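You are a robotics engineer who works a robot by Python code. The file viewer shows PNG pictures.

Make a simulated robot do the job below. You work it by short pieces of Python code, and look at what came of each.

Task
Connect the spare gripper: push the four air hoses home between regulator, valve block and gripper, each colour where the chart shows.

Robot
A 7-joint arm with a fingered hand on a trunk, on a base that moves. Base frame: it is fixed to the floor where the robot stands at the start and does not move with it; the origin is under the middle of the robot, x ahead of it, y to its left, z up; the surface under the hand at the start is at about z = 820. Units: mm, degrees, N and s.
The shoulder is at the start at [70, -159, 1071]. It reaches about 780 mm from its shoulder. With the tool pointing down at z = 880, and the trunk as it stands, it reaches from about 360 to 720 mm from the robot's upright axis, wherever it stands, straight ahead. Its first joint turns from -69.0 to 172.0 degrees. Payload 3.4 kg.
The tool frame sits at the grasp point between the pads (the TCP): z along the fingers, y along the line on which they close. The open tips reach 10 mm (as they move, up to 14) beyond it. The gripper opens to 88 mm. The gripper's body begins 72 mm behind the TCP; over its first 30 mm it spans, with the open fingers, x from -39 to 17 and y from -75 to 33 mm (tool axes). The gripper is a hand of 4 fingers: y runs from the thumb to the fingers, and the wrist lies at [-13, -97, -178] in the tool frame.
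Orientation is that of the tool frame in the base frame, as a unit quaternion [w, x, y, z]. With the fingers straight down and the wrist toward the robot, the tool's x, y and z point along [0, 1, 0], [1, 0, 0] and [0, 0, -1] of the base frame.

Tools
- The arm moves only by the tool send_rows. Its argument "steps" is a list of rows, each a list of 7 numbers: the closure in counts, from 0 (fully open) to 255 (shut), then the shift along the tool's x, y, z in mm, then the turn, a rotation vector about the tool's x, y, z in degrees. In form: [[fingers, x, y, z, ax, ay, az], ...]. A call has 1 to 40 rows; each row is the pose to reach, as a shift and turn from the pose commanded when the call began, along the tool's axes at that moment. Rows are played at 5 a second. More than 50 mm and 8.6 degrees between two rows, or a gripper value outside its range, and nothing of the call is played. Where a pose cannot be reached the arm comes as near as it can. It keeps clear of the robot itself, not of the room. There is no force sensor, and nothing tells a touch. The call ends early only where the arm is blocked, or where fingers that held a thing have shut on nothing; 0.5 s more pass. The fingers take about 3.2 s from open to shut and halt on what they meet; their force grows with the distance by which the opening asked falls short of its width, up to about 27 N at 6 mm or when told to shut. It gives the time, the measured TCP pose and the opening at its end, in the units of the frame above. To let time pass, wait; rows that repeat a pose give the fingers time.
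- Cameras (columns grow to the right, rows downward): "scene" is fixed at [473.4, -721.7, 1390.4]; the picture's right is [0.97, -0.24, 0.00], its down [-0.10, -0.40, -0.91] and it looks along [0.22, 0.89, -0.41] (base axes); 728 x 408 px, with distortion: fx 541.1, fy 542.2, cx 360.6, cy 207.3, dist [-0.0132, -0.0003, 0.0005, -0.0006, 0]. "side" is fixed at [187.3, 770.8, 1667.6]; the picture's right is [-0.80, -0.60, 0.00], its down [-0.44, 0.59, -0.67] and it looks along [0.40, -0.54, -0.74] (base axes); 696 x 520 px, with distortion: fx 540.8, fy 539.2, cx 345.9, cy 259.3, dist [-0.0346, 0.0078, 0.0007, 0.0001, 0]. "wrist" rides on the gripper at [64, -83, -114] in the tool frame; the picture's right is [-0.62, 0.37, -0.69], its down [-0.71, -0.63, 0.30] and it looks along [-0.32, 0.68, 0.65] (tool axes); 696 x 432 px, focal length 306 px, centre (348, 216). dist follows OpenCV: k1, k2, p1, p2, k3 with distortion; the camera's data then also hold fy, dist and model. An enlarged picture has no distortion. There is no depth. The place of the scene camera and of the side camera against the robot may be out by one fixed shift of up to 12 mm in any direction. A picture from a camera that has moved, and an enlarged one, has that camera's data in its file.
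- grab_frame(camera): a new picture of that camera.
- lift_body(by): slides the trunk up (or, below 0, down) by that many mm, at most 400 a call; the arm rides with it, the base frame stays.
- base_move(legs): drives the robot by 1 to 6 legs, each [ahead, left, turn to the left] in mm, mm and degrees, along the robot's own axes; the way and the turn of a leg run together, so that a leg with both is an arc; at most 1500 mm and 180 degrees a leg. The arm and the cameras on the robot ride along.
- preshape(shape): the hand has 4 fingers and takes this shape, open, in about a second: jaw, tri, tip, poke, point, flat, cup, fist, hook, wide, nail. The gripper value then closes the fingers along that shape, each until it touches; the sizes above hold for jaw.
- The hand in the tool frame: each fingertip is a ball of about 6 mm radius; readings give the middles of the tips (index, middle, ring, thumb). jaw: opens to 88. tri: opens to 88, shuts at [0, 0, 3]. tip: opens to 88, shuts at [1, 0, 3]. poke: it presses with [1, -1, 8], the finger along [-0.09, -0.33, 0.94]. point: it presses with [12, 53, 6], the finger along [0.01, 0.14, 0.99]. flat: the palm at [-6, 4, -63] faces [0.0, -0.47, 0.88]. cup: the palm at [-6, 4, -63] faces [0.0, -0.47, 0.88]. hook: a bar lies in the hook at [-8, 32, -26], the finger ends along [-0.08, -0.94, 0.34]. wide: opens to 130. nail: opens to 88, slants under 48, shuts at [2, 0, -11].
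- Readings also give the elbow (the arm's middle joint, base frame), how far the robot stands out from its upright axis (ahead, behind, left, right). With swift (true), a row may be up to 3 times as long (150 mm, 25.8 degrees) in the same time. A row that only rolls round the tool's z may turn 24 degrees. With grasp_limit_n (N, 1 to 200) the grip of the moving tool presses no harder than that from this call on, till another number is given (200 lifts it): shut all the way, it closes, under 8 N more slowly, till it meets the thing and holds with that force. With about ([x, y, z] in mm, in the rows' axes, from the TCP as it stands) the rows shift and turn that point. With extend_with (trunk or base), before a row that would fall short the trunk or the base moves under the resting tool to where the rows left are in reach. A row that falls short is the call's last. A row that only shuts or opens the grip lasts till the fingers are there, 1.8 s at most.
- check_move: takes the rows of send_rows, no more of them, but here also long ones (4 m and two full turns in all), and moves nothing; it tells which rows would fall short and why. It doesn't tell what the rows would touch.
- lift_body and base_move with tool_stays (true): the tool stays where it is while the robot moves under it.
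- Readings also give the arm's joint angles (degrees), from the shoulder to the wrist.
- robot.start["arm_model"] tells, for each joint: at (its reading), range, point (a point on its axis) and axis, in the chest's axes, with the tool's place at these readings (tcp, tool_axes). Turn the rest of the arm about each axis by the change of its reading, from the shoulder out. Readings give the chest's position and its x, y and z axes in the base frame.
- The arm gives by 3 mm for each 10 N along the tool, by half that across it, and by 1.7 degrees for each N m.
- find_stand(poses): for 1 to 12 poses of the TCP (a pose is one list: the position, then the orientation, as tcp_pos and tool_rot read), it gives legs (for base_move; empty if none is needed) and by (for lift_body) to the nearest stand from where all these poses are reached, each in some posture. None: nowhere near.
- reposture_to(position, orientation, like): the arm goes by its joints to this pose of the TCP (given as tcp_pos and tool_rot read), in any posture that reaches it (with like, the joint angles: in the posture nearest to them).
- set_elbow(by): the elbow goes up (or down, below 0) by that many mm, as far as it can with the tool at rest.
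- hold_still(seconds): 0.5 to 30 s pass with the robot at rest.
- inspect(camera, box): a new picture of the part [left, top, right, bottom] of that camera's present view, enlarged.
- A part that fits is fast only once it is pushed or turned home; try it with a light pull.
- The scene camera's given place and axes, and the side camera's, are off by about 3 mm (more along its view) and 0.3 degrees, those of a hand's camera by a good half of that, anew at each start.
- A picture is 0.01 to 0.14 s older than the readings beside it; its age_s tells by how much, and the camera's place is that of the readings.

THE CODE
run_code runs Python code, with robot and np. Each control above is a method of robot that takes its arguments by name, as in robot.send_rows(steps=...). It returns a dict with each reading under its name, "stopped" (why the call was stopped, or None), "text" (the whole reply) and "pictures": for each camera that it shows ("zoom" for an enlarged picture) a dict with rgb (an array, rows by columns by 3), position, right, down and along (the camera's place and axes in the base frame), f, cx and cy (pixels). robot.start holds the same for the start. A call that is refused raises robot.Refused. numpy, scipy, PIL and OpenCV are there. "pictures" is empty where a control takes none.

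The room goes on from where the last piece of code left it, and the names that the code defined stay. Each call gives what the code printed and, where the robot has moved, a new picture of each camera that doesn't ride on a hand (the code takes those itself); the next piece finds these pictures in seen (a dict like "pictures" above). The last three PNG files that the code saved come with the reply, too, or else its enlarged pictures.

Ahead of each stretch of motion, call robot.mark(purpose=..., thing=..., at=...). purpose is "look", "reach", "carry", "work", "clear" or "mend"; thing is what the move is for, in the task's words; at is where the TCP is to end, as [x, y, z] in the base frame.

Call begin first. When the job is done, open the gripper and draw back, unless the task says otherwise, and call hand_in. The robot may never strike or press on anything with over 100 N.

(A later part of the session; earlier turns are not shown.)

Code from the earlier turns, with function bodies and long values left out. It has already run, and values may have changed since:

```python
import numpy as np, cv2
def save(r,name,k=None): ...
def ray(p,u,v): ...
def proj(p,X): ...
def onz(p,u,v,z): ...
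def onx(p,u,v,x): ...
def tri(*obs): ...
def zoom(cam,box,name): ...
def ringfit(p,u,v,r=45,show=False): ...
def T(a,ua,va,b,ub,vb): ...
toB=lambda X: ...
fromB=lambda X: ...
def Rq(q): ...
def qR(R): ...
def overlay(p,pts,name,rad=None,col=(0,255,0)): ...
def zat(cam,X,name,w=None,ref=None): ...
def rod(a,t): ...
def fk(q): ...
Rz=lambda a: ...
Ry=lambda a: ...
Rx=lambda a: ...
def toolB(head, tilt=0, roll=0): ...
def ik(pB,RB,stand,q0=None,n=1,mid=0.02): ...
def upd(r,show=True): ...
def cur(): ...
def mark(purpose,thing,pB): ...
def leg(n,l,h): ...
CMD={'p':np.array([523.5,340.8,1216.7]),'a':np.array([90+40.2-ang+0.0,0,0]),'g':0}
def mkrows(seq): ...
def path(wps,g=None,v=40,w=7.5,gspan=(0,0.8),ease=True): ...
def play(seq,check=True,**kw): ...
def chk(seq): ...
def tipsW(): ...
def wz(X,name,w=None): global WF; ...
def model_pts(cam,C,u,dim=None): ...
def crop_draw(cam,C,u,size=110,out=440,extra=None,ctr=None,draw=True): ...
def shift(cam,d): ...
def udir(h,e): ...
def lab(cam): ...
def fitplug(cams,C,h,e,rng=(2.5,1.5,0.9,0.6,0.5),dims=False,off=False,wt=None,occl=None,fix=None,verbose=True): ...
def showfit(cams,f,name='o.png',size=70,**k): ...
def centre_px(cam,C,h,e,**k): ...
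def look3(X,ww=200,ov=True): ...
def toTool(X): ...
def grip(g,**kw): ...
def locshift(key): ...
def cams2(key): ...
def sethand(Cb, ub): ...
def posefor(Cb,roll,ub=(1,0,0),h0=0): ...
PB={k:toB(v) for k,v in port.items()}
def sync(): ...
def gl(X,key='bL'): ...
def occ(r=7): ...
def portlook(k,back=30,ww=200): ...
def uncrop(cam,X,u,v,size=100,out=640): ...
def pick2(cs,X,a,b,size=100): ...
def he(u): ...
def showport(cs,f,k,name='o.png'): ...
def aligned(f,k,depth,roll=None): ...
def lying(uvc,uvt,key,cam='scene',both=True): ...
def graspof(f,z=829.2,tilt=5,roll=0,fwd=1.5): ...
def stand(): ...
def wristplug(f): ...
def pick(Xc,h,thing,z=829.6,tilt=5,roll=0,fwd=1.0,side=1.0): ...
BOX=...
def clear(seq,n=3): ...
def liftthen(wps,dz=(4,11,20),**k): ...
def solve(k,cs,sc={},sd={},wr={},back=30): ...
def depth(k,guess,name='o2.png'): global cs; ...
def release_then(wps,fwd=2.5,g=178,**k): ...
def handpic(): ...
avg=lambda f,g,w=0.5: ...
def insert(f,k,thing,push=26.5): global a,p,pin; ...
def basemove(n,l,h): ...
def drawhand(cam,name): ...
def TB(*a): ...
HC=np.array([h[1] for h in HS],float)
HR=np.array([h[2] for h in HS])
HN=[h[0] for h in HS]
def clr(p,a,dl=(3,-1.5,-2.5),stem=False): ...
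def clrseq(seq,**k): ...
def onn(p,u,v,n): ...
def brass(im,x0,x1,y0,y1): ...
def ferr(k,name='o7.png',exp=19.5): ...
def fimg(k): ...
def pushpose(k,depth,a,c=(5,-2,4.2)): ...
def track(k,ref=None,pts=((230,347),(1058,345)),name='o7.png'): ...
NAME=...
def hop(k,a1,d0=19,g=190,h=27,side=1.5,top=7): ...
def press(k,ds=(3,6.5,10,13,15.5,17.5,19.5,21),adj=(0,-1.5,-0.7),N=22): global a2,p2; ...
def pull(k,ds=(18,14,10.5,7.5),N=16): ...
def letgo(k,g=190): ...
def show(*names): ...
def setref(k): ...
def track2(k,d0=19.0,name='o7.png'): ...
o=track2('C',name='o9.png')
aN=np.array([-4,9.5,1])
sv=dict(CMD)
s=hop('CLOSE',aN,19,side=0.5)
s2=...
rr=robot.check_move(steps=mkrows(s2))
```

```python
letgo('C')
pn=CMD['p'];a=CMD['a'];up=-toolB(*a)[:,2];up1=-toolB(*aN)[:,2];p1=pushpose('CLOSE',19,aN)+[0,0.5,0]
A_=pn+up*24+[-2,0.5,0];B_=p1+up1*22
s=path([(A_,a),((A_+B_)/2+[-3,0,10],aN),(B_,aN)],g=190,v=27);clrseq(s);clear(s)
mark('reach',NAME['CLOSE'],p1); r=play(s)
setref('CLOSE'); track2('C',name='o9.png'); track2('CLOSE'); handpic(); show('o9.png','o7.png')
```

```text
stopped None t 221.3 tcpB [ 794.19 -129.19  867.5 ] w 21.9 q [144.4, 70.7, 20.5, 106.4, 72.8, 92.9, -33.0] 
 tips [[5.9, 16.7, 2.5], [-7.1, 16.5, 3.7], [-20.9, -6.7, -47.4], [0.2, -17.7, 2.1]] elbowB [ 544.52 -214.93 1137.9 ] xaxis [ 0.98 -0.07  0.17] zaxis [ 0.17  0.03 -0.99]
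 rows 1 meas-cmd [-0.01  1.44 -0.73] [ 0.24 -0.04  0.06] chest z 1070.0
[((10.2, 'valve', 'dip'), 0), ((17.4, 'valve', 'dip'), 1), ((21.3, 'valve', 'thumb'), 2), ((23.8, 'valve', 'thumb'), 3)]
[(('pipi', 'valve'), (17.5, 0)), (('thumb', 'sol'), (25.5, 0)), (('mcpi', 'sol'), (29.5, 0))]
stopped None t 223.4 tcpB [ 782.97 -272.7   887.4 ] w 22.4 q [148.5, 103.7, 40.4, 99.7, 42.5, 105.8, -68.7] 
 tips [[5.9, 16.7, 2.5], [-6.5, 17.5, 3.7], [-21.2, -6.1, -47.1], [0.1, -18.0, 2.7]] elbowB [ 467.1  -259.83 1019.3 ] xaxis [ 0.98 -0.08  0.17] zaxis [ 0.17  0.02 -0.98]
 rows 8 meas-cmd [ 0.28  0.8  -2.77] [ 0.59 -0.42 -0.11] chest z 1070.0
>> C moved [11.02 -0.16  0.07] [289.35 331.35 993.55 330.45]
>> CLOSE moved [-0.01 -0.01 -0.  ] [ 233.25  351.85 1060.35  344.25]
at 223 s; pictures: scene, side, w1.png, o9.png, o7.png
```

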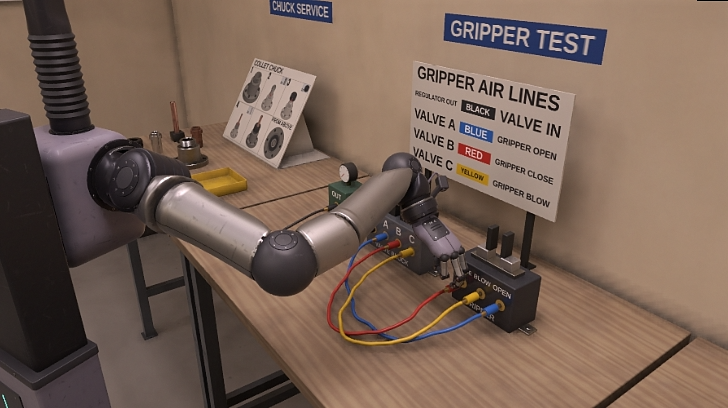

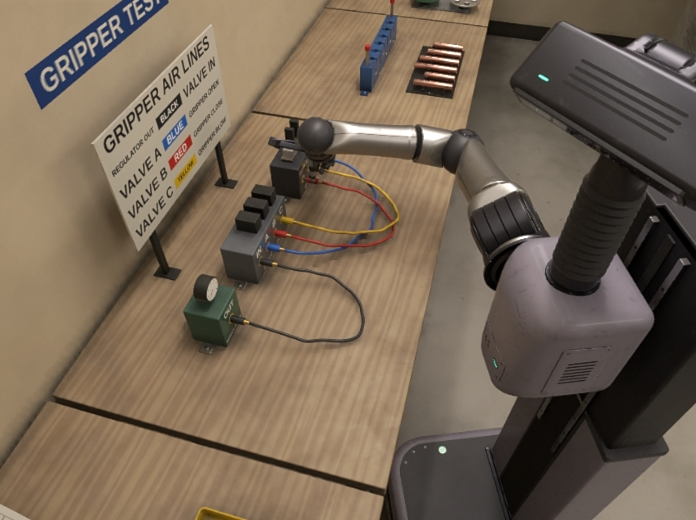

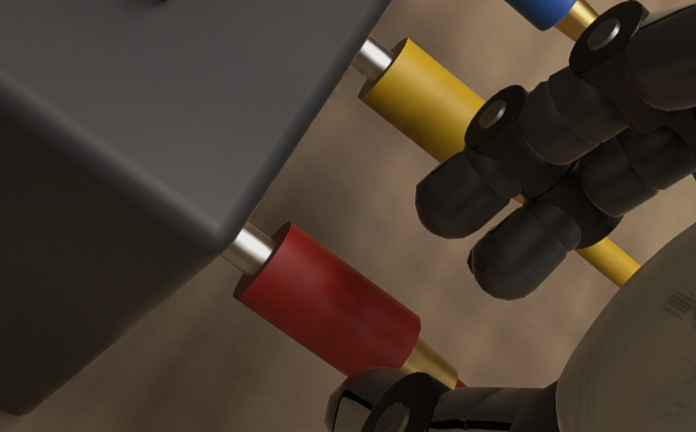

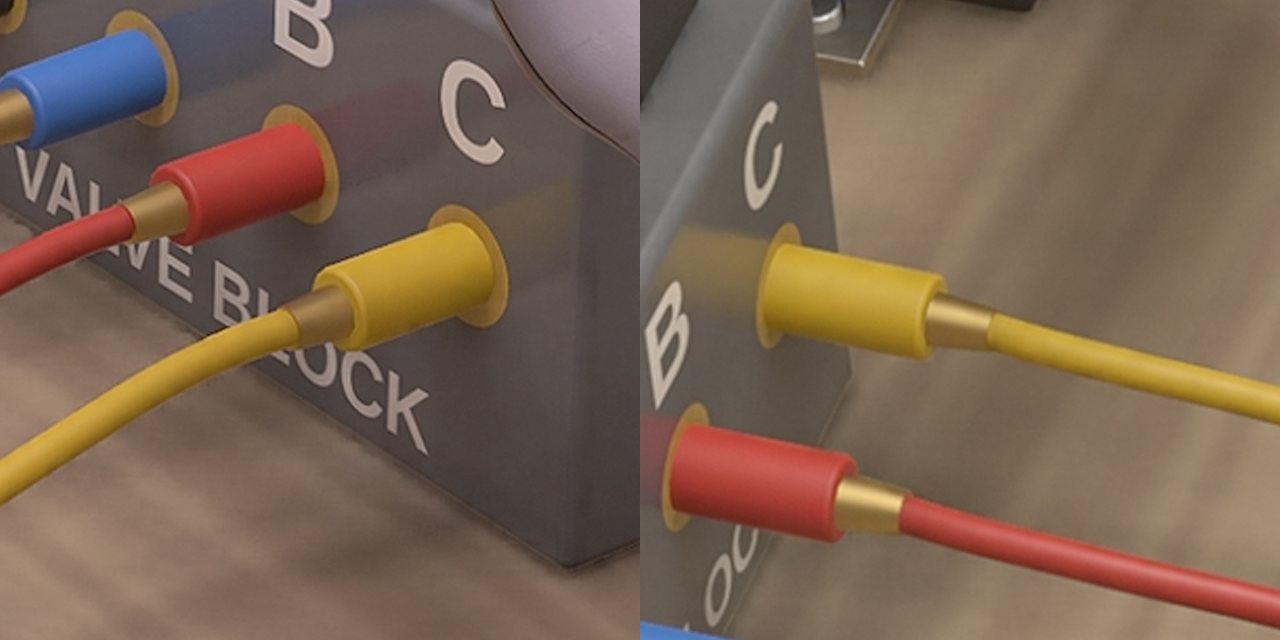

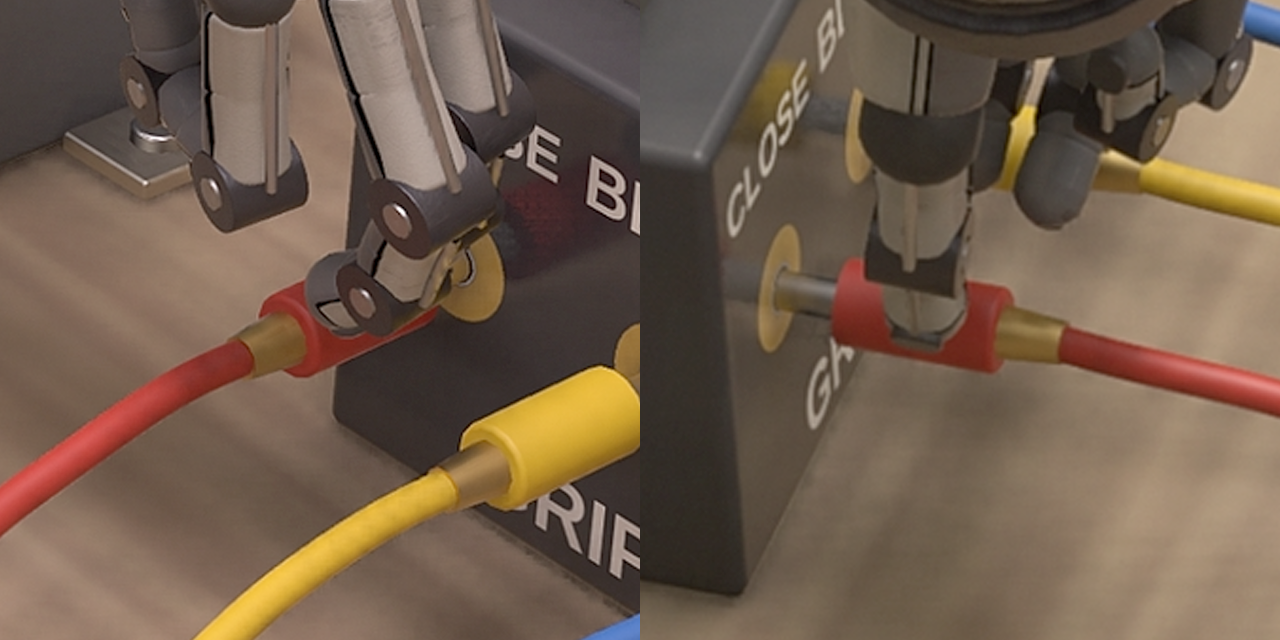

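```python
p1=p1+[0,0,1.3]
s=path([(p1,aN)],v=12); mark('reach',NAME['CLOSE'],p1); r=play(s)
setref('CLOSE');track2('CLOSE'); handpic(); show('o7.png')
```

```text
stopped None t 224.7 tcpB [ 785.7  -273.14  866.9 ] w 22.4 q [147.7, 103.2, 37.1, 98.6, 42.9, 102.4, -66.1] 
 tips [[5.9, 16.7, 2.5], [-6.5, 17.5, 3.7], [-21.2, -6.1, -47.1], [0.1, -18.0, 2.7]] elbowB [ 469.9  -257.38 1018.8 ] xaxis [ 0.98 -0.08  0.17] zaxis [ 0.18  0.01 -0.98]
 rows 4 meas-cmd [-0.64  0.24 -2.88] [ 0.58 -0.54 -0.23] chest z 1070.0
>> CLOSE moved [ 0.02  0.01 -0.02] [ 232.75  352.25 1059.65  343.85]
at 225 s; pictures: scene, side, h2.png, w1.png, o7.png
```

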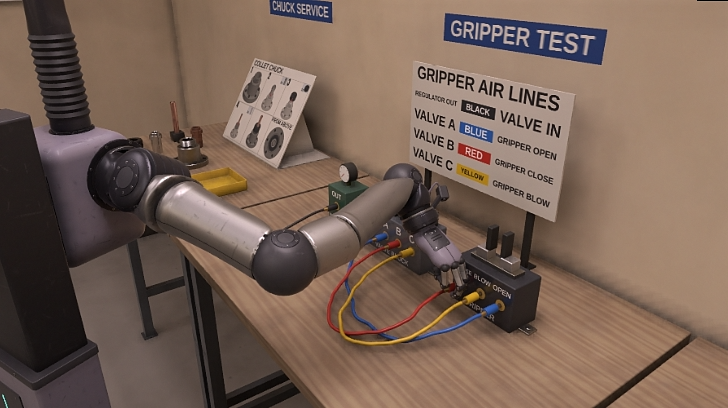

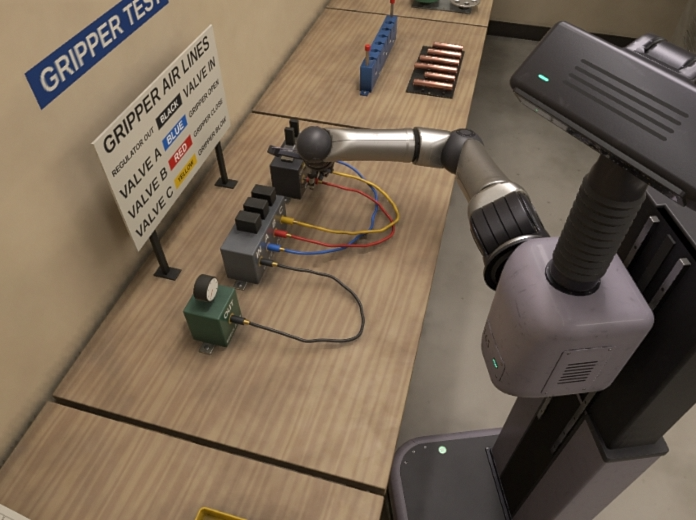

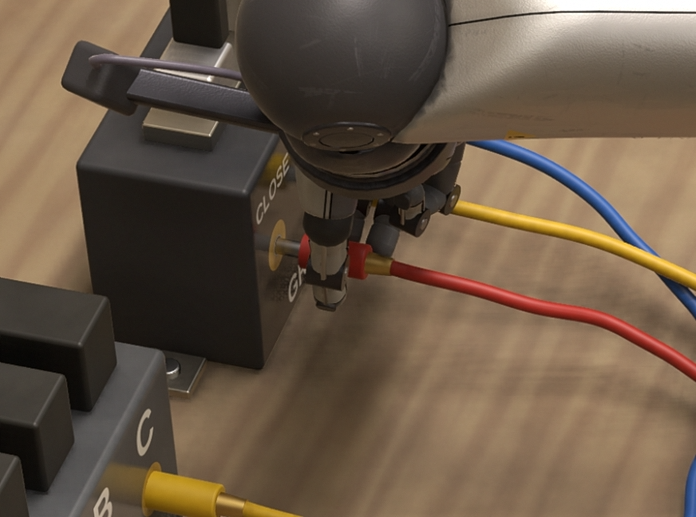

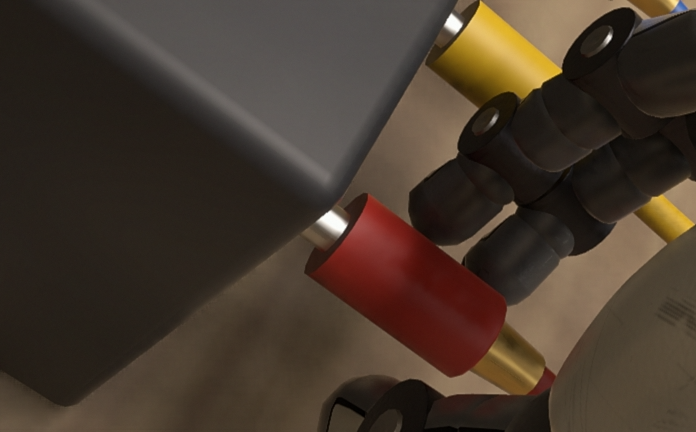

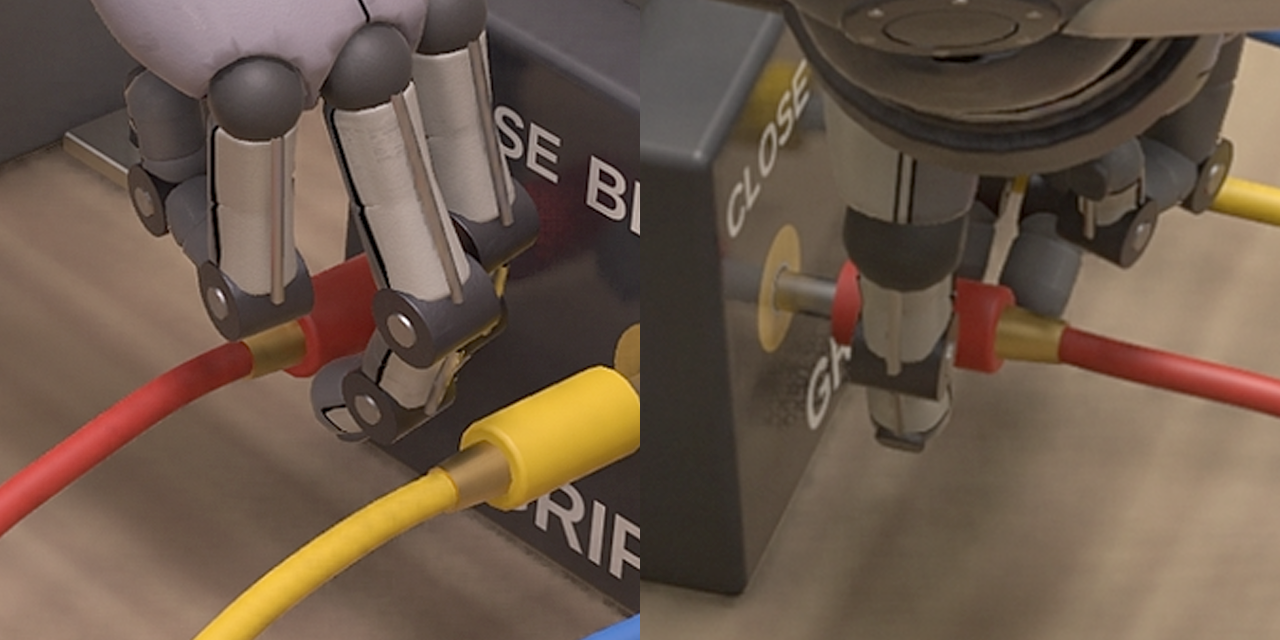

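```python
r=press('CLOSE',ds=(3,6.5,10,13,15.5,18,20,21.8),adj=(0.4,0.0,0)); track2('CLOSE'); handpic();
```

```text
stopped None t 226.2 tcpB [ 785.44 -273.25  866.8 ] w 12.9 q [147.7, 103.2, 37.1, 98.7, 42.8, 102.4, -66.1] 
 tips [[7.6, 11.9, 3.1], [-8.8, 11.0, 1.6], [-21.7, -6.0, -52.3], [1.2, -7.8, 1.5]] elbowB [ 469.79 -259.82 1019.6 ] xaxis [ 0.98 -0.07  0.17] zaxis [ 0.17  0.01 -0.98]
 rows 2 meas-cmd [-1.3   0.13 -2.98] [ 0.37 -0.37 -0.13] chest z 1071.2
stopped None t 228.3 tcpB [ 800.86 -273.43  867.1 ] w 12.6 q [148.4, 96.5, 31.4, 92.9, 48.6, 97.8, -63.6] 
 tips [[4.0, 11.8, 2.8], [-9.1, 12.1, 2.7], [-21.1, -4.4, -55.1], [-2.6, -8.2, 1.2]] elbowB [ 488.57 -254.76 1044.7 ] xaxis [ 0.98 -0.08  0.16] zaxis [ 0.16  0.01 -0.99]
 rows 8 meas-cmd [-7.68 -0.05 -2.68] [ 0.39  0.1  -0.48] chest z 1071.8
t: 228.3
tcp_pos: [845.3, 40.0, 867.1]
tool_rot: [-0.024, 0.986, 0.147, 0.079]
grip_width: 12.6
shape: tri
fingertips: [[4.0, 11.8, 2.8], [-9.1, 12.1, 2.7], [-21.1, -4.4, -55.1], [-2.6, -8.2, 1.2]]
joint angles: [148.4, 96.5, 31.4, 92.9, 48.6, 97.8, -63.6]
elbow: [548.0, -57.4, 1044.7]
joints allow a turn about the tool's z of: [90.0, -90.0]
trunk travel left (down, up): [-694.0, 146.0]
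robot x, y, heading: [191.3, 201.1, 43.5]
stands out: [471.0, 252.0, 258.0, 610.0]
chest position: [185.3, 199.7, 1071.8]
chest axes: [[0.728, 0.6855, 0.003], [-0.6855, 0.728, 0.0005], [-0.0018, -0.0024, 1.0]]
>> CLOSE moved [10.92 -0.81  0.93] [288.65 326.65 994.55 324.55]
at 228 s; pictures: scene, side, h2.png, o7.png, w1.png
```

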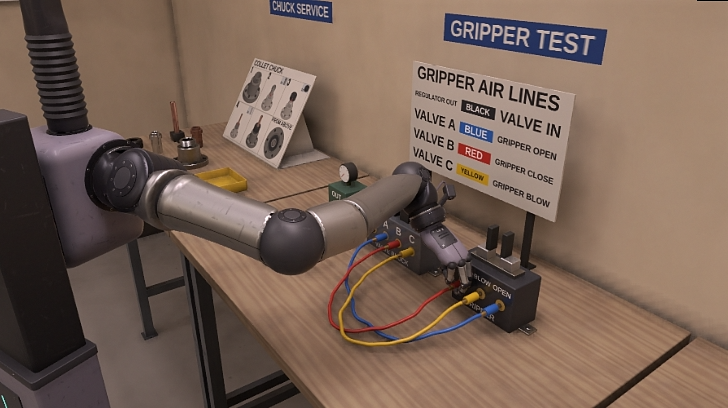

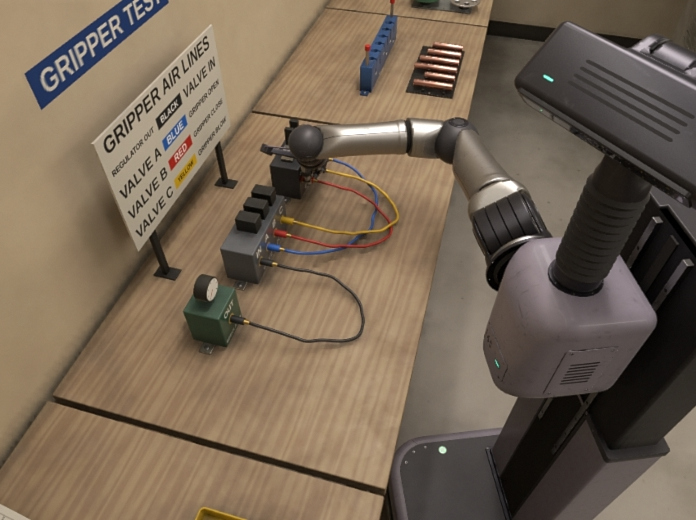

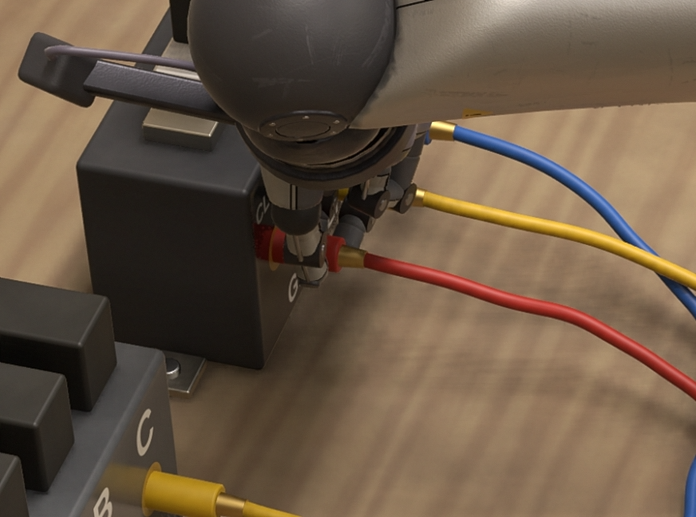

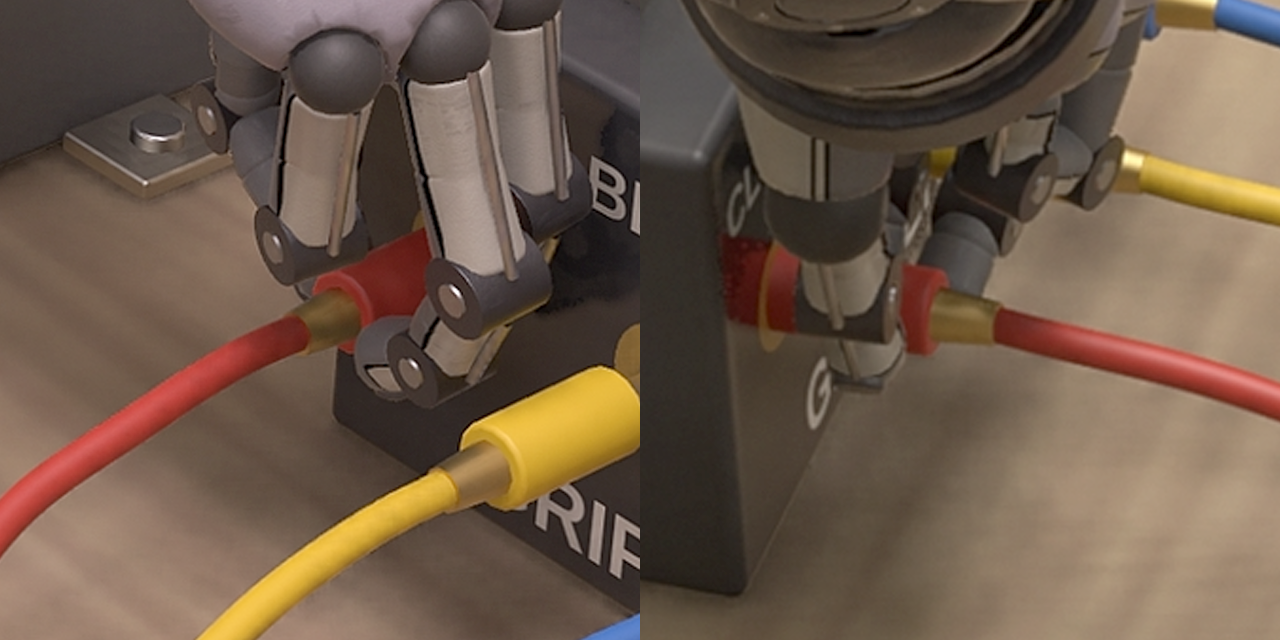

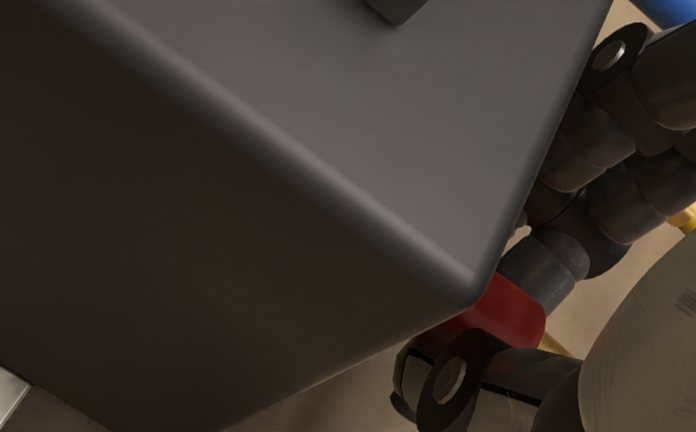

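```python
r=pull('CLOSE',(23,20.5,16,12,9.5,8),N=22); o=track2('CLOSE')
```

```text
stopped None t 229.7 tcpB [ 797.12 -273.35  865.6 ] w 12.5 q [148.2, 100.3, 34.7, 96.1, 45.0, 100.1, -65.2] 
 tips [[5.6, 12.8, 3.4], [-7.7, 12.5, 3.3], [-21.1, -4.4, -55.1], [1.0, -8.7, 0.8]] elbowB [ 474.84 -259.01 1027.7 ] xaxis [ 0.98 -0.07  0.17] zaxis [ 0.17  0.01 -0.98]
 rows 6 meas-cmd [ 2.38  0.03 -4.18] [ 0.32 -0.49  0.11] chest z 1070.6
>> CLOSE moved [10.99  0.3   0.96] [283.65 323.45 991.75 328.35]
at 230 s; pictures: scene, side, h1.png, h2.png, o7.png
```

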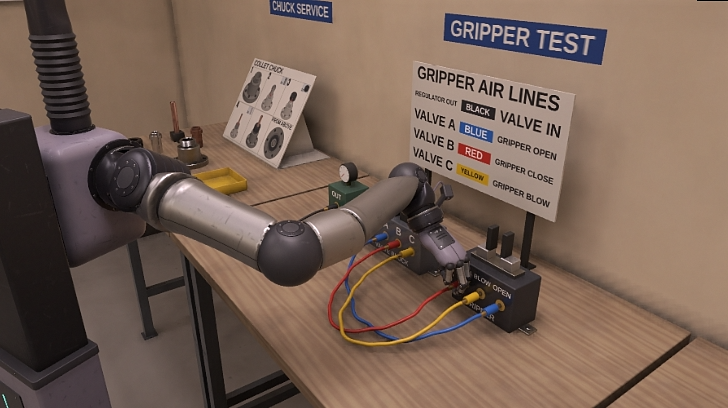

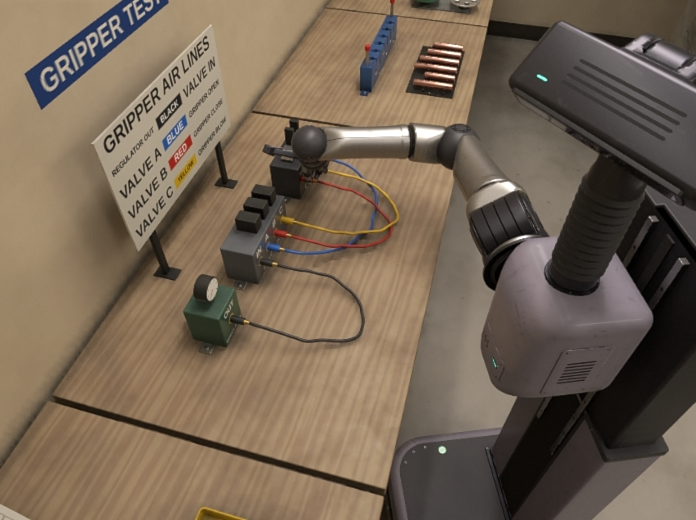

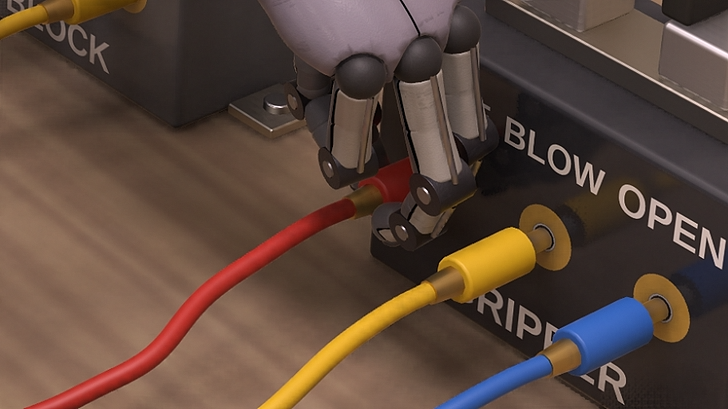

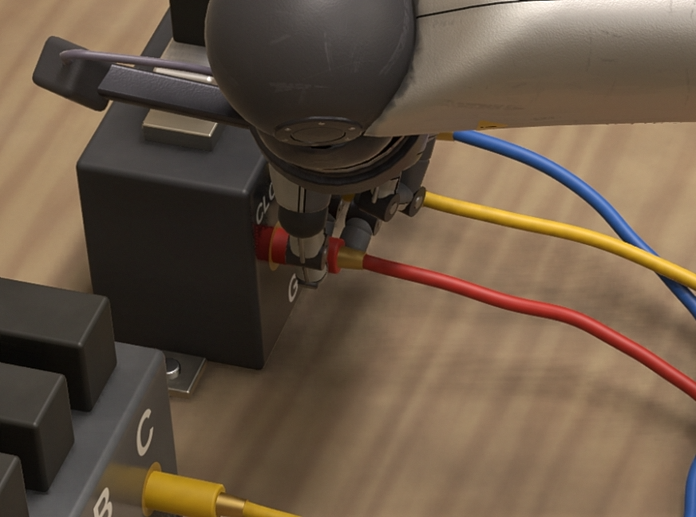

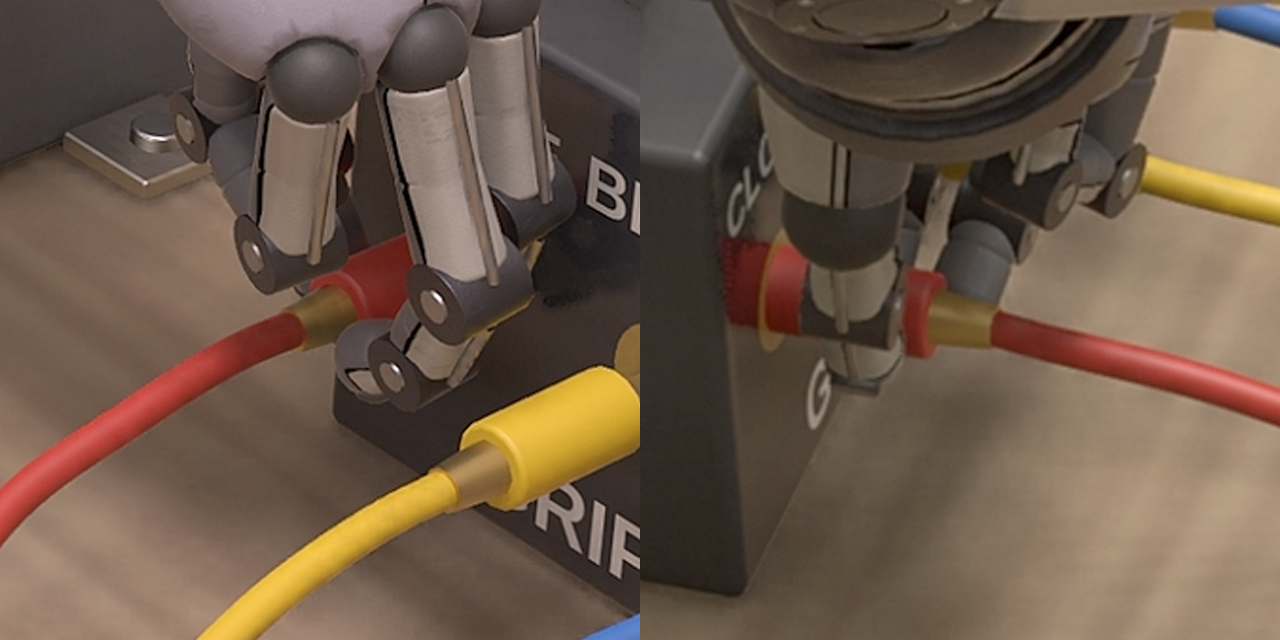

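```python
letgo('CLOSE')
DL=np.array([5.0,0.0,-0.2])
s=hop('BLOW',aN,19,side=0.5); clear(s)
mark('reach',NAME['BLOW'],s[-1][0]); r=play(s)
setref('BLOW'); track2('BLOW'); handpic(); show('o7.png')
```

```text
stopped None t 231.2 tcpB [ 793.91 -272.51  866.  ] w 22.9 q [148.2, 100.6, 34.9, 96.3, 44.9, 100.5, -65.1] 
 tips [[7.2, 16.7, 3.6], [-7.0, 16.4, 3.0], [-20.7, -6.6, -47.5], [-0.3, -17.8, 3.2]] elbowB [ 474.71 -259.07 1027.9 ] xaxis [ 0.98 -0.08  0.17] zaxis [ 0.17  0.01 -0.98]
 rows 1 meas-cmd [-0.83  0.87 -3.78] [ 0.49 -0.4  -0.23] chest z 1071.0
[(('pipi', 'gblock'), (15.2, 0)), (('thumb', 'gblock'), (33.1, 7)), (('pipm', 'gblock'), (33.2, 0))]
stopped None t 234.0 tcpB [ 785.91 -317.52  866.4 ] w 22.9 q [146.7, 106.0, 41.7, 92.4, 39.7, 98.7, -74.5] 
 tips [[7.2, 16.7, 3.6], [-7.0, 16.4, 3.0], [-20.7, -6.6, -47.5], [-0.3, -17.8, 3.2]] elbowB [ 459.52 -263.5  1008.8 ] xaxis [ 0.98 -0.08  0.17] zaxis [ 0.17  0.01 -0.98]
 rows 8 meas-cmd [-0.8  -0.22 -3.12] [ 0.49 -0.4  -0.23] chest z 1071.0
>> BLOW moved [-0.06 -0.   -0.03] [ 232.75  352.25 1060.45  344.25]
at 234 s; pictures: scene, side, h2.png, w1.png, o7.png
```

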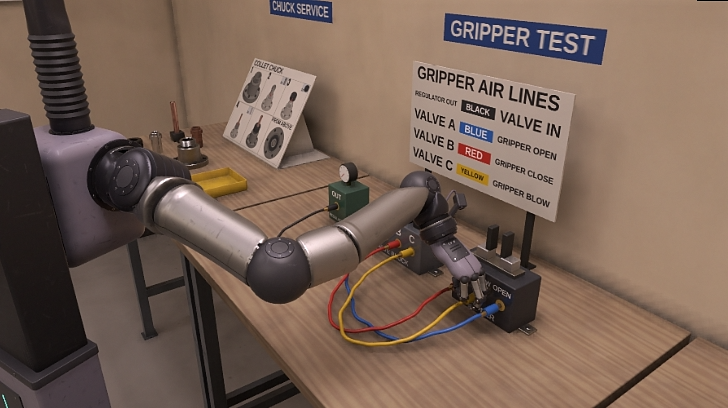

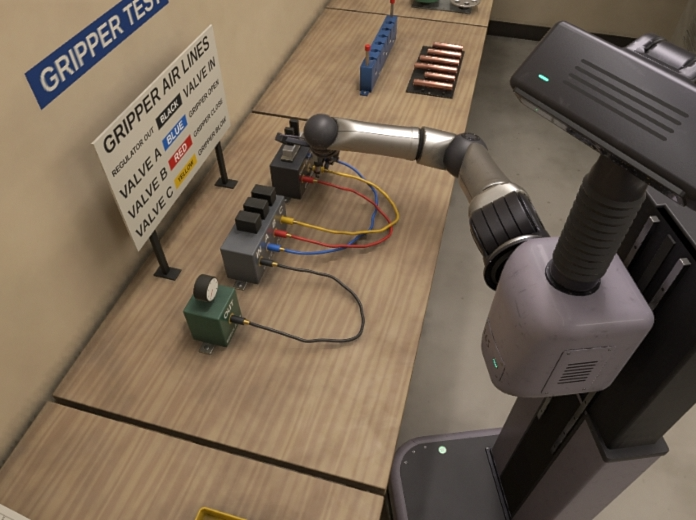

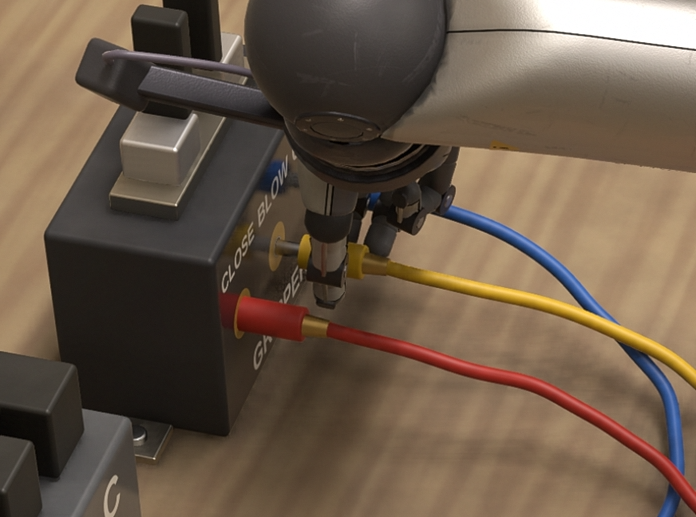

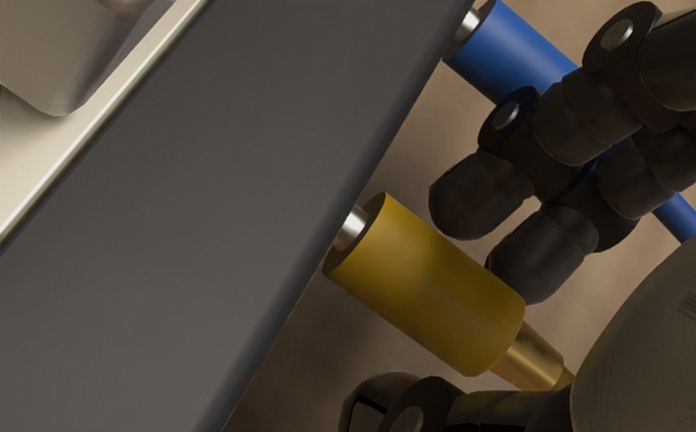

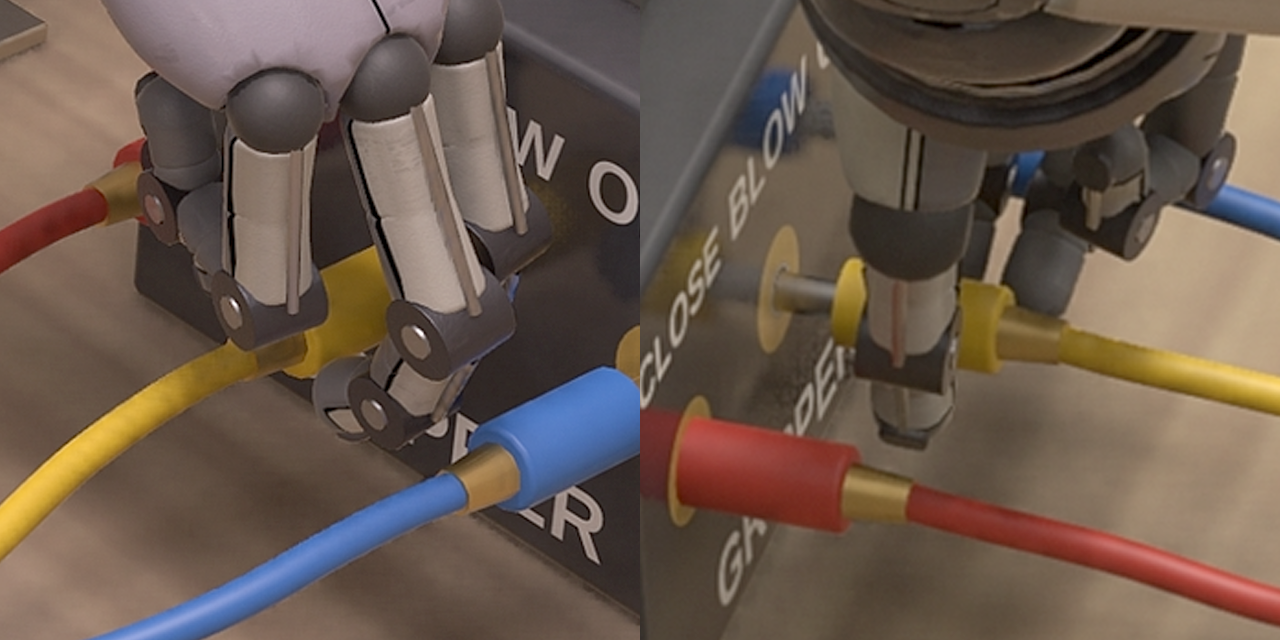

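```python
r=press('BLOW',ds=(3,6.5,10,13,16,18.5,20.6,22.3),adj=(0.6,0.5,0.2)); track2('BLOW'); handpic(); show('o7.png')
```

```text
stopped None t 235.7 tcpB [ 786.47 -317.74  866.8 ] w 12.8 q [146.8, 105.6, 41.3, 92.3, 40.0, 98.7, -74.2] 
 tips [[7.4, 11.1, 3.0], [-5.4, 11.9, 2.4], [-20.7, -4.9, -54.0], [1.6, -8.3, 1.4]] elbowB [ 461.7  -261.24 1011.  ] xaxis [ 0.98 -0.08  0.17] zaxis [ 0.17  0.01 -0.98]
 rows 2 meas-cmd [-0.84 -0.94 -2.92] [ 0.49 -0.4  -0.23] chest z 1071.0
stopped None t 237.6 tcpB [ 801.37 -316.75  868.6 ] w 12.8 q [148.0, 99.3, 35.2, 86.6, 45.3, 94.9, -71.6] 
 tips [[7.4, 11.1, 3.0], [-8.0, 13.0, 3.4], [-21.2, -4.0, -54.9], [-2.5, -7.5, 0.4]] elbowB [ 476.78 -260.1  1038.1 ] xaxis [ 0.98 -0.08  0.17] zaxis [ 0.17  0.01 -0.99]
 rows 8 meas-cmd [-8.24  0.05 -1.12] [ 0.6  -0.06 -0.58] chest z 1070.9
t: 237.6
tcp_pos: [861.7, -0.1, 868.6]
tool_rot: [-0.026, 0.986, 0.146, 0.08]
grip_width: 12.8
shape: tri
fingertips: [[7.4, 11.1, 3.0], [-8.0, 13.0, 3.4], [-21.2, -4.0, -54.9], [-2.5, -7.5, 0.4]]
joint angles: [148.0, 99.3, 35.2, 86.6, 45.3, 94.9, -71.6]
elbow: [539.0, -66.7, 1038.1]
joints allow a turn about the tool's z of: [70.0, -80.0]
trunk travel left (down, up): [-694.0, 146.0]
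robot x, y, heading: [191.3, 201.1, 43.5]
stands out: [455.0, 252.0, 258.0, 652.0]
chest position: [184.7, 201.4, 1070.9]
chest axes: [[0.7281, 0.6855, 0.0033], [-0.6855, 0.7281, 0.0008], [-0.0019, -0.0028, 1.0]]
>> BLOW moved [11.23 -0.25  0.76] [287.45 323.65 992.55 328.65]
at 238 s; pictures: scene, side, h2.png, w1.png, o7.png
```

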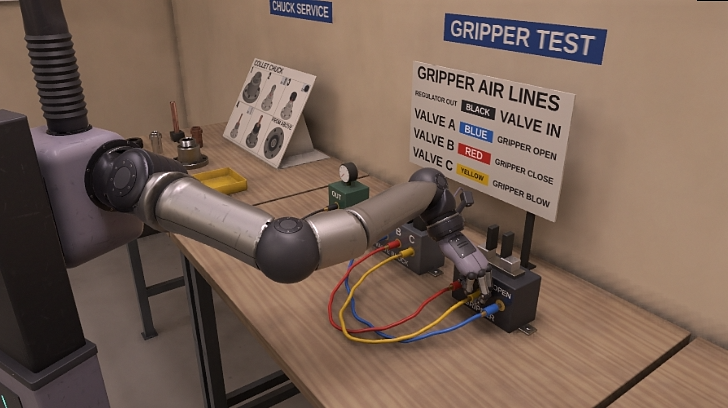

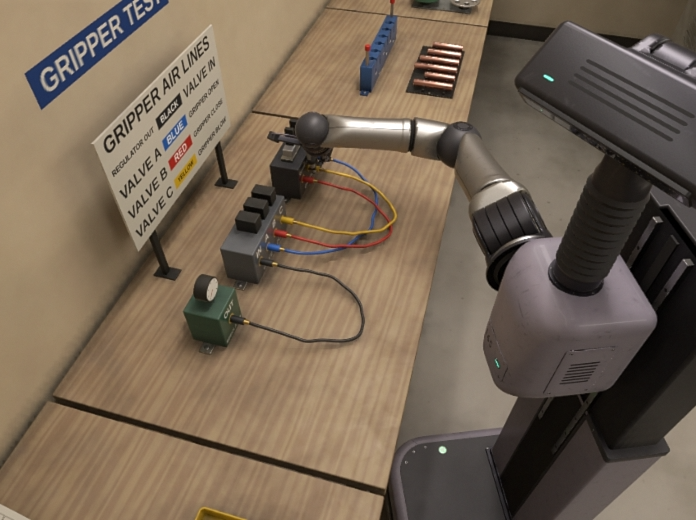

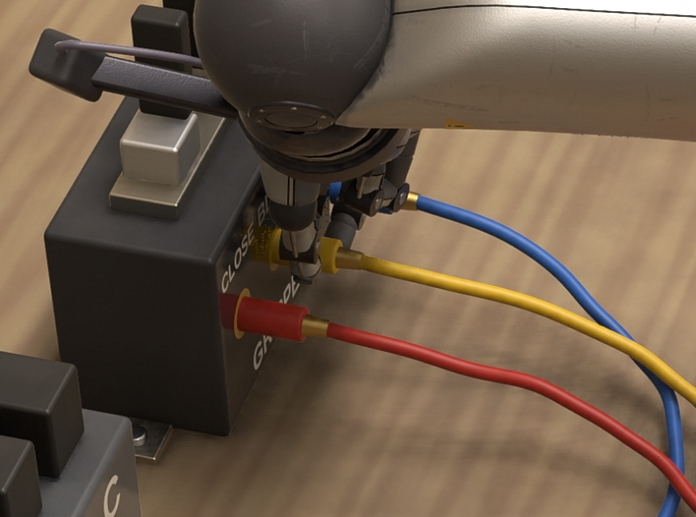

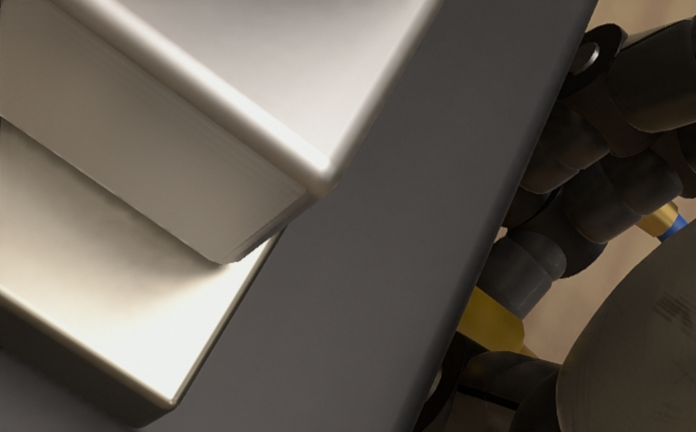

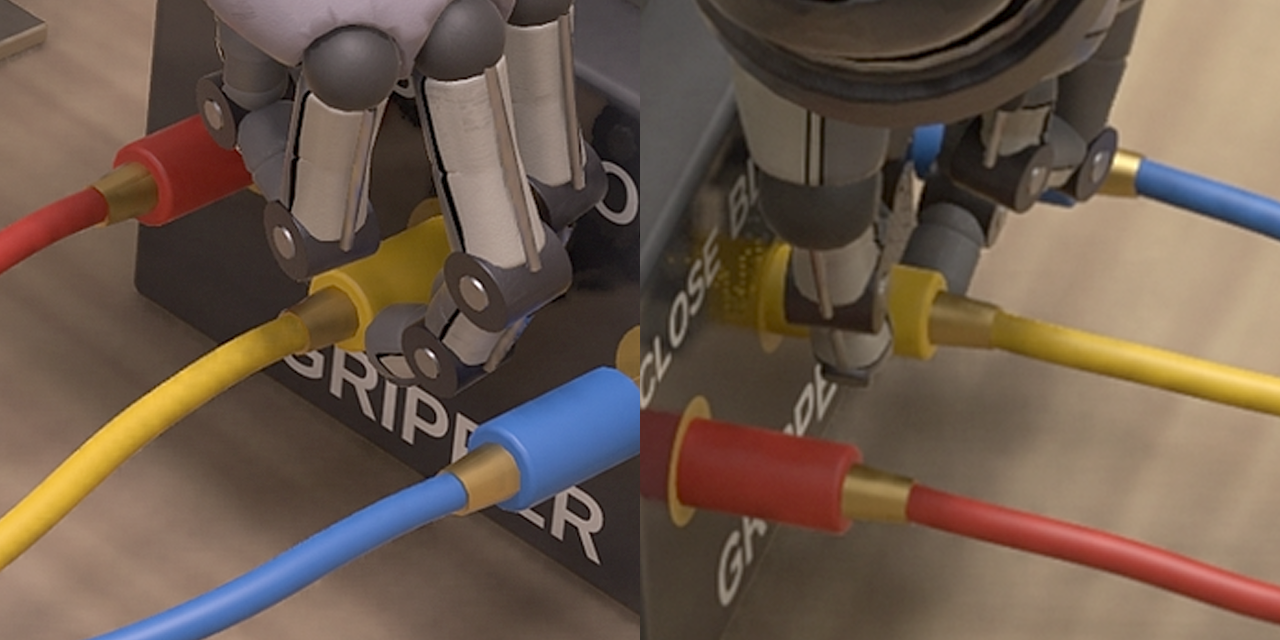

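```python
r=pull('BLOW',(19.5,15.5,12,9.5,8.3),N=16); o=track2('BLOW')
def clrg(seq):
    o=[]
    for j,(p,a,g) in enumerate(seq):
        X=np.array(p)+[0,0,-2.5]+HC@toolB(*a).T
        for b in ['gblock','jaws','gfing','sol']:
            lo,hi=BOX[b];d=np.linalg.norm(X-np.clip(X,lo,hi),axis=1)-HR;i=d.argmin();o.append((round(float(d[i]),1),b,HN[i],j))
    res={}
    for x in sorted(o): res.setdefault(x[1],x)
    print(list(res.values()))
DL=np.array([5.6,0.3,-0.1])
for roll in (-12,-8,-5,0,20):
    a1=np.array([-4,9.5,roll]);p=pushpose('OPEN',19,a1)
    s=hop('OPEN',a1,19,side=0.5)+[(p+[16,0,0],a1,190)]
    print(roll);clrg(s)
    X=p-DL+HC@toolB(*a1).T;d=np.hypot(X[:,1]-PB['BLOW'][1],X[:,2]-PB['BLOW'][2])-HR-8;print(' to BLOW barrel',d.min(),HN[d.argmin()])
    chk(s+[(p+[24,0,0],a1,190)])
```

```text
stopped None t 239.0 tcpB [ 797.41 -315.07  867.4 ] w 13.1 q [147.4, 102.9, 39.0, 89.9, 42.0, 96.8, -73.2] 
 tips [[6.3, 11.1, 3.6], [-7.1, 12.9, 2.3], [-21.2, -4.0, -54.9], [1.5, -8.8, 0.1]] elbowB [ 469.43 -258.28 1021.6 ] xaxis [ 0.98 -0.07  0.18] zaxis [ 0.18  0.01 -0.98]
 rows 5 meas-cmd [ 1.8   1.72 -2.32] [ 0.41 -0.63  0.12] chest z 1072.0
>> BLOW moved [11.07  0.82  0.64] [281.65 321.55 991.45 333.45]
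-12
[(1.0, 'gblock', 'dip', 8), (23.8, 'jaws', 'thumb', 8), (25.3, 'gfing', 'brk', 8), (87.3, 'sol', 'wrist', 8)]
 to BLOW barrel 1.7101089061413752 thumb
10 every row is in reach
fingertips at the last pose, as now bent (base frame): [[896.0, -47.0, 868.0], [885.0, -52.0, 866.0], [854.0, -32.0, 916.0], [886.0, -28.0, 865.0]]
-8
[(1.6, 'gblock', 'dip', 8), (19.0, 'gfing', 'brk', 8), (24.1, 'jaws', 'thumb', 8), (87.4, 'sol', 'cam', 0)]
 to BLOW barrel 3.745625381275719 thumb
10 every row is in reach
fingertips at the last pose, as now bent (base frame): [[896.0, -47.0, 867.0], [885.0, -52.0, 865.0], [855.0, -36.0, 917.0], [886.0, -28.0, 865.0]]
-5
[(2.1, 'gblock', 'dip', 8), (14.1, 'gfing', 'cam', 8), (24.4, 'jaws', 'thumb', 8), (87.5, 'sol', 'cam', 0)]
 to BLOW barrel 5.326277346122556 thumb
10 every row is in reach
fingertips at the last pose, as now bent (base frame): [[897.0, -47.0, 866.0], [885.0, -52.0, 864.0], [856.0, -39.0, 917.0], [886.0, -28.0, 865.0]]
0
[(3.0, 'gblock', 'dip', 8), (8.4, 'gfing', 'cam', 8), (24.8, 'jaws', 'thumb', 8), (87.5, 'sol', 'cam', 0)]
 to BLOW barrel 8.02631623190825 thumb
10 every row is in reach
fingertips at the last pose, as now bent (base frame): [[897.0, -47.0, 865.0], [885.0, -52.0, 862.0], [857.0, -43.0, 917.0], [886.0, -28.0, 866.0]]
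20
[(4.9, 'gblock', 'thumb', 8), (23.3, 'gfing', 'cam', 8), (27.0, 'jaws', 'thumb', 8), (87.8, 'sol', 'cam', 0)]
 to BLOW barrel 12.481869788694528 thumb
10 every row is in reach
fingertips at the last pose, as now bent (base frame): [[896.0, -47.0, 860.0], [884.0, -51.0, 857.0], [863.0, -61.0, 915.0], [887.0, -30.0, 868.0]]
at 239 s; pictures: scene, side, h1.png, h2.png, o7.png
```

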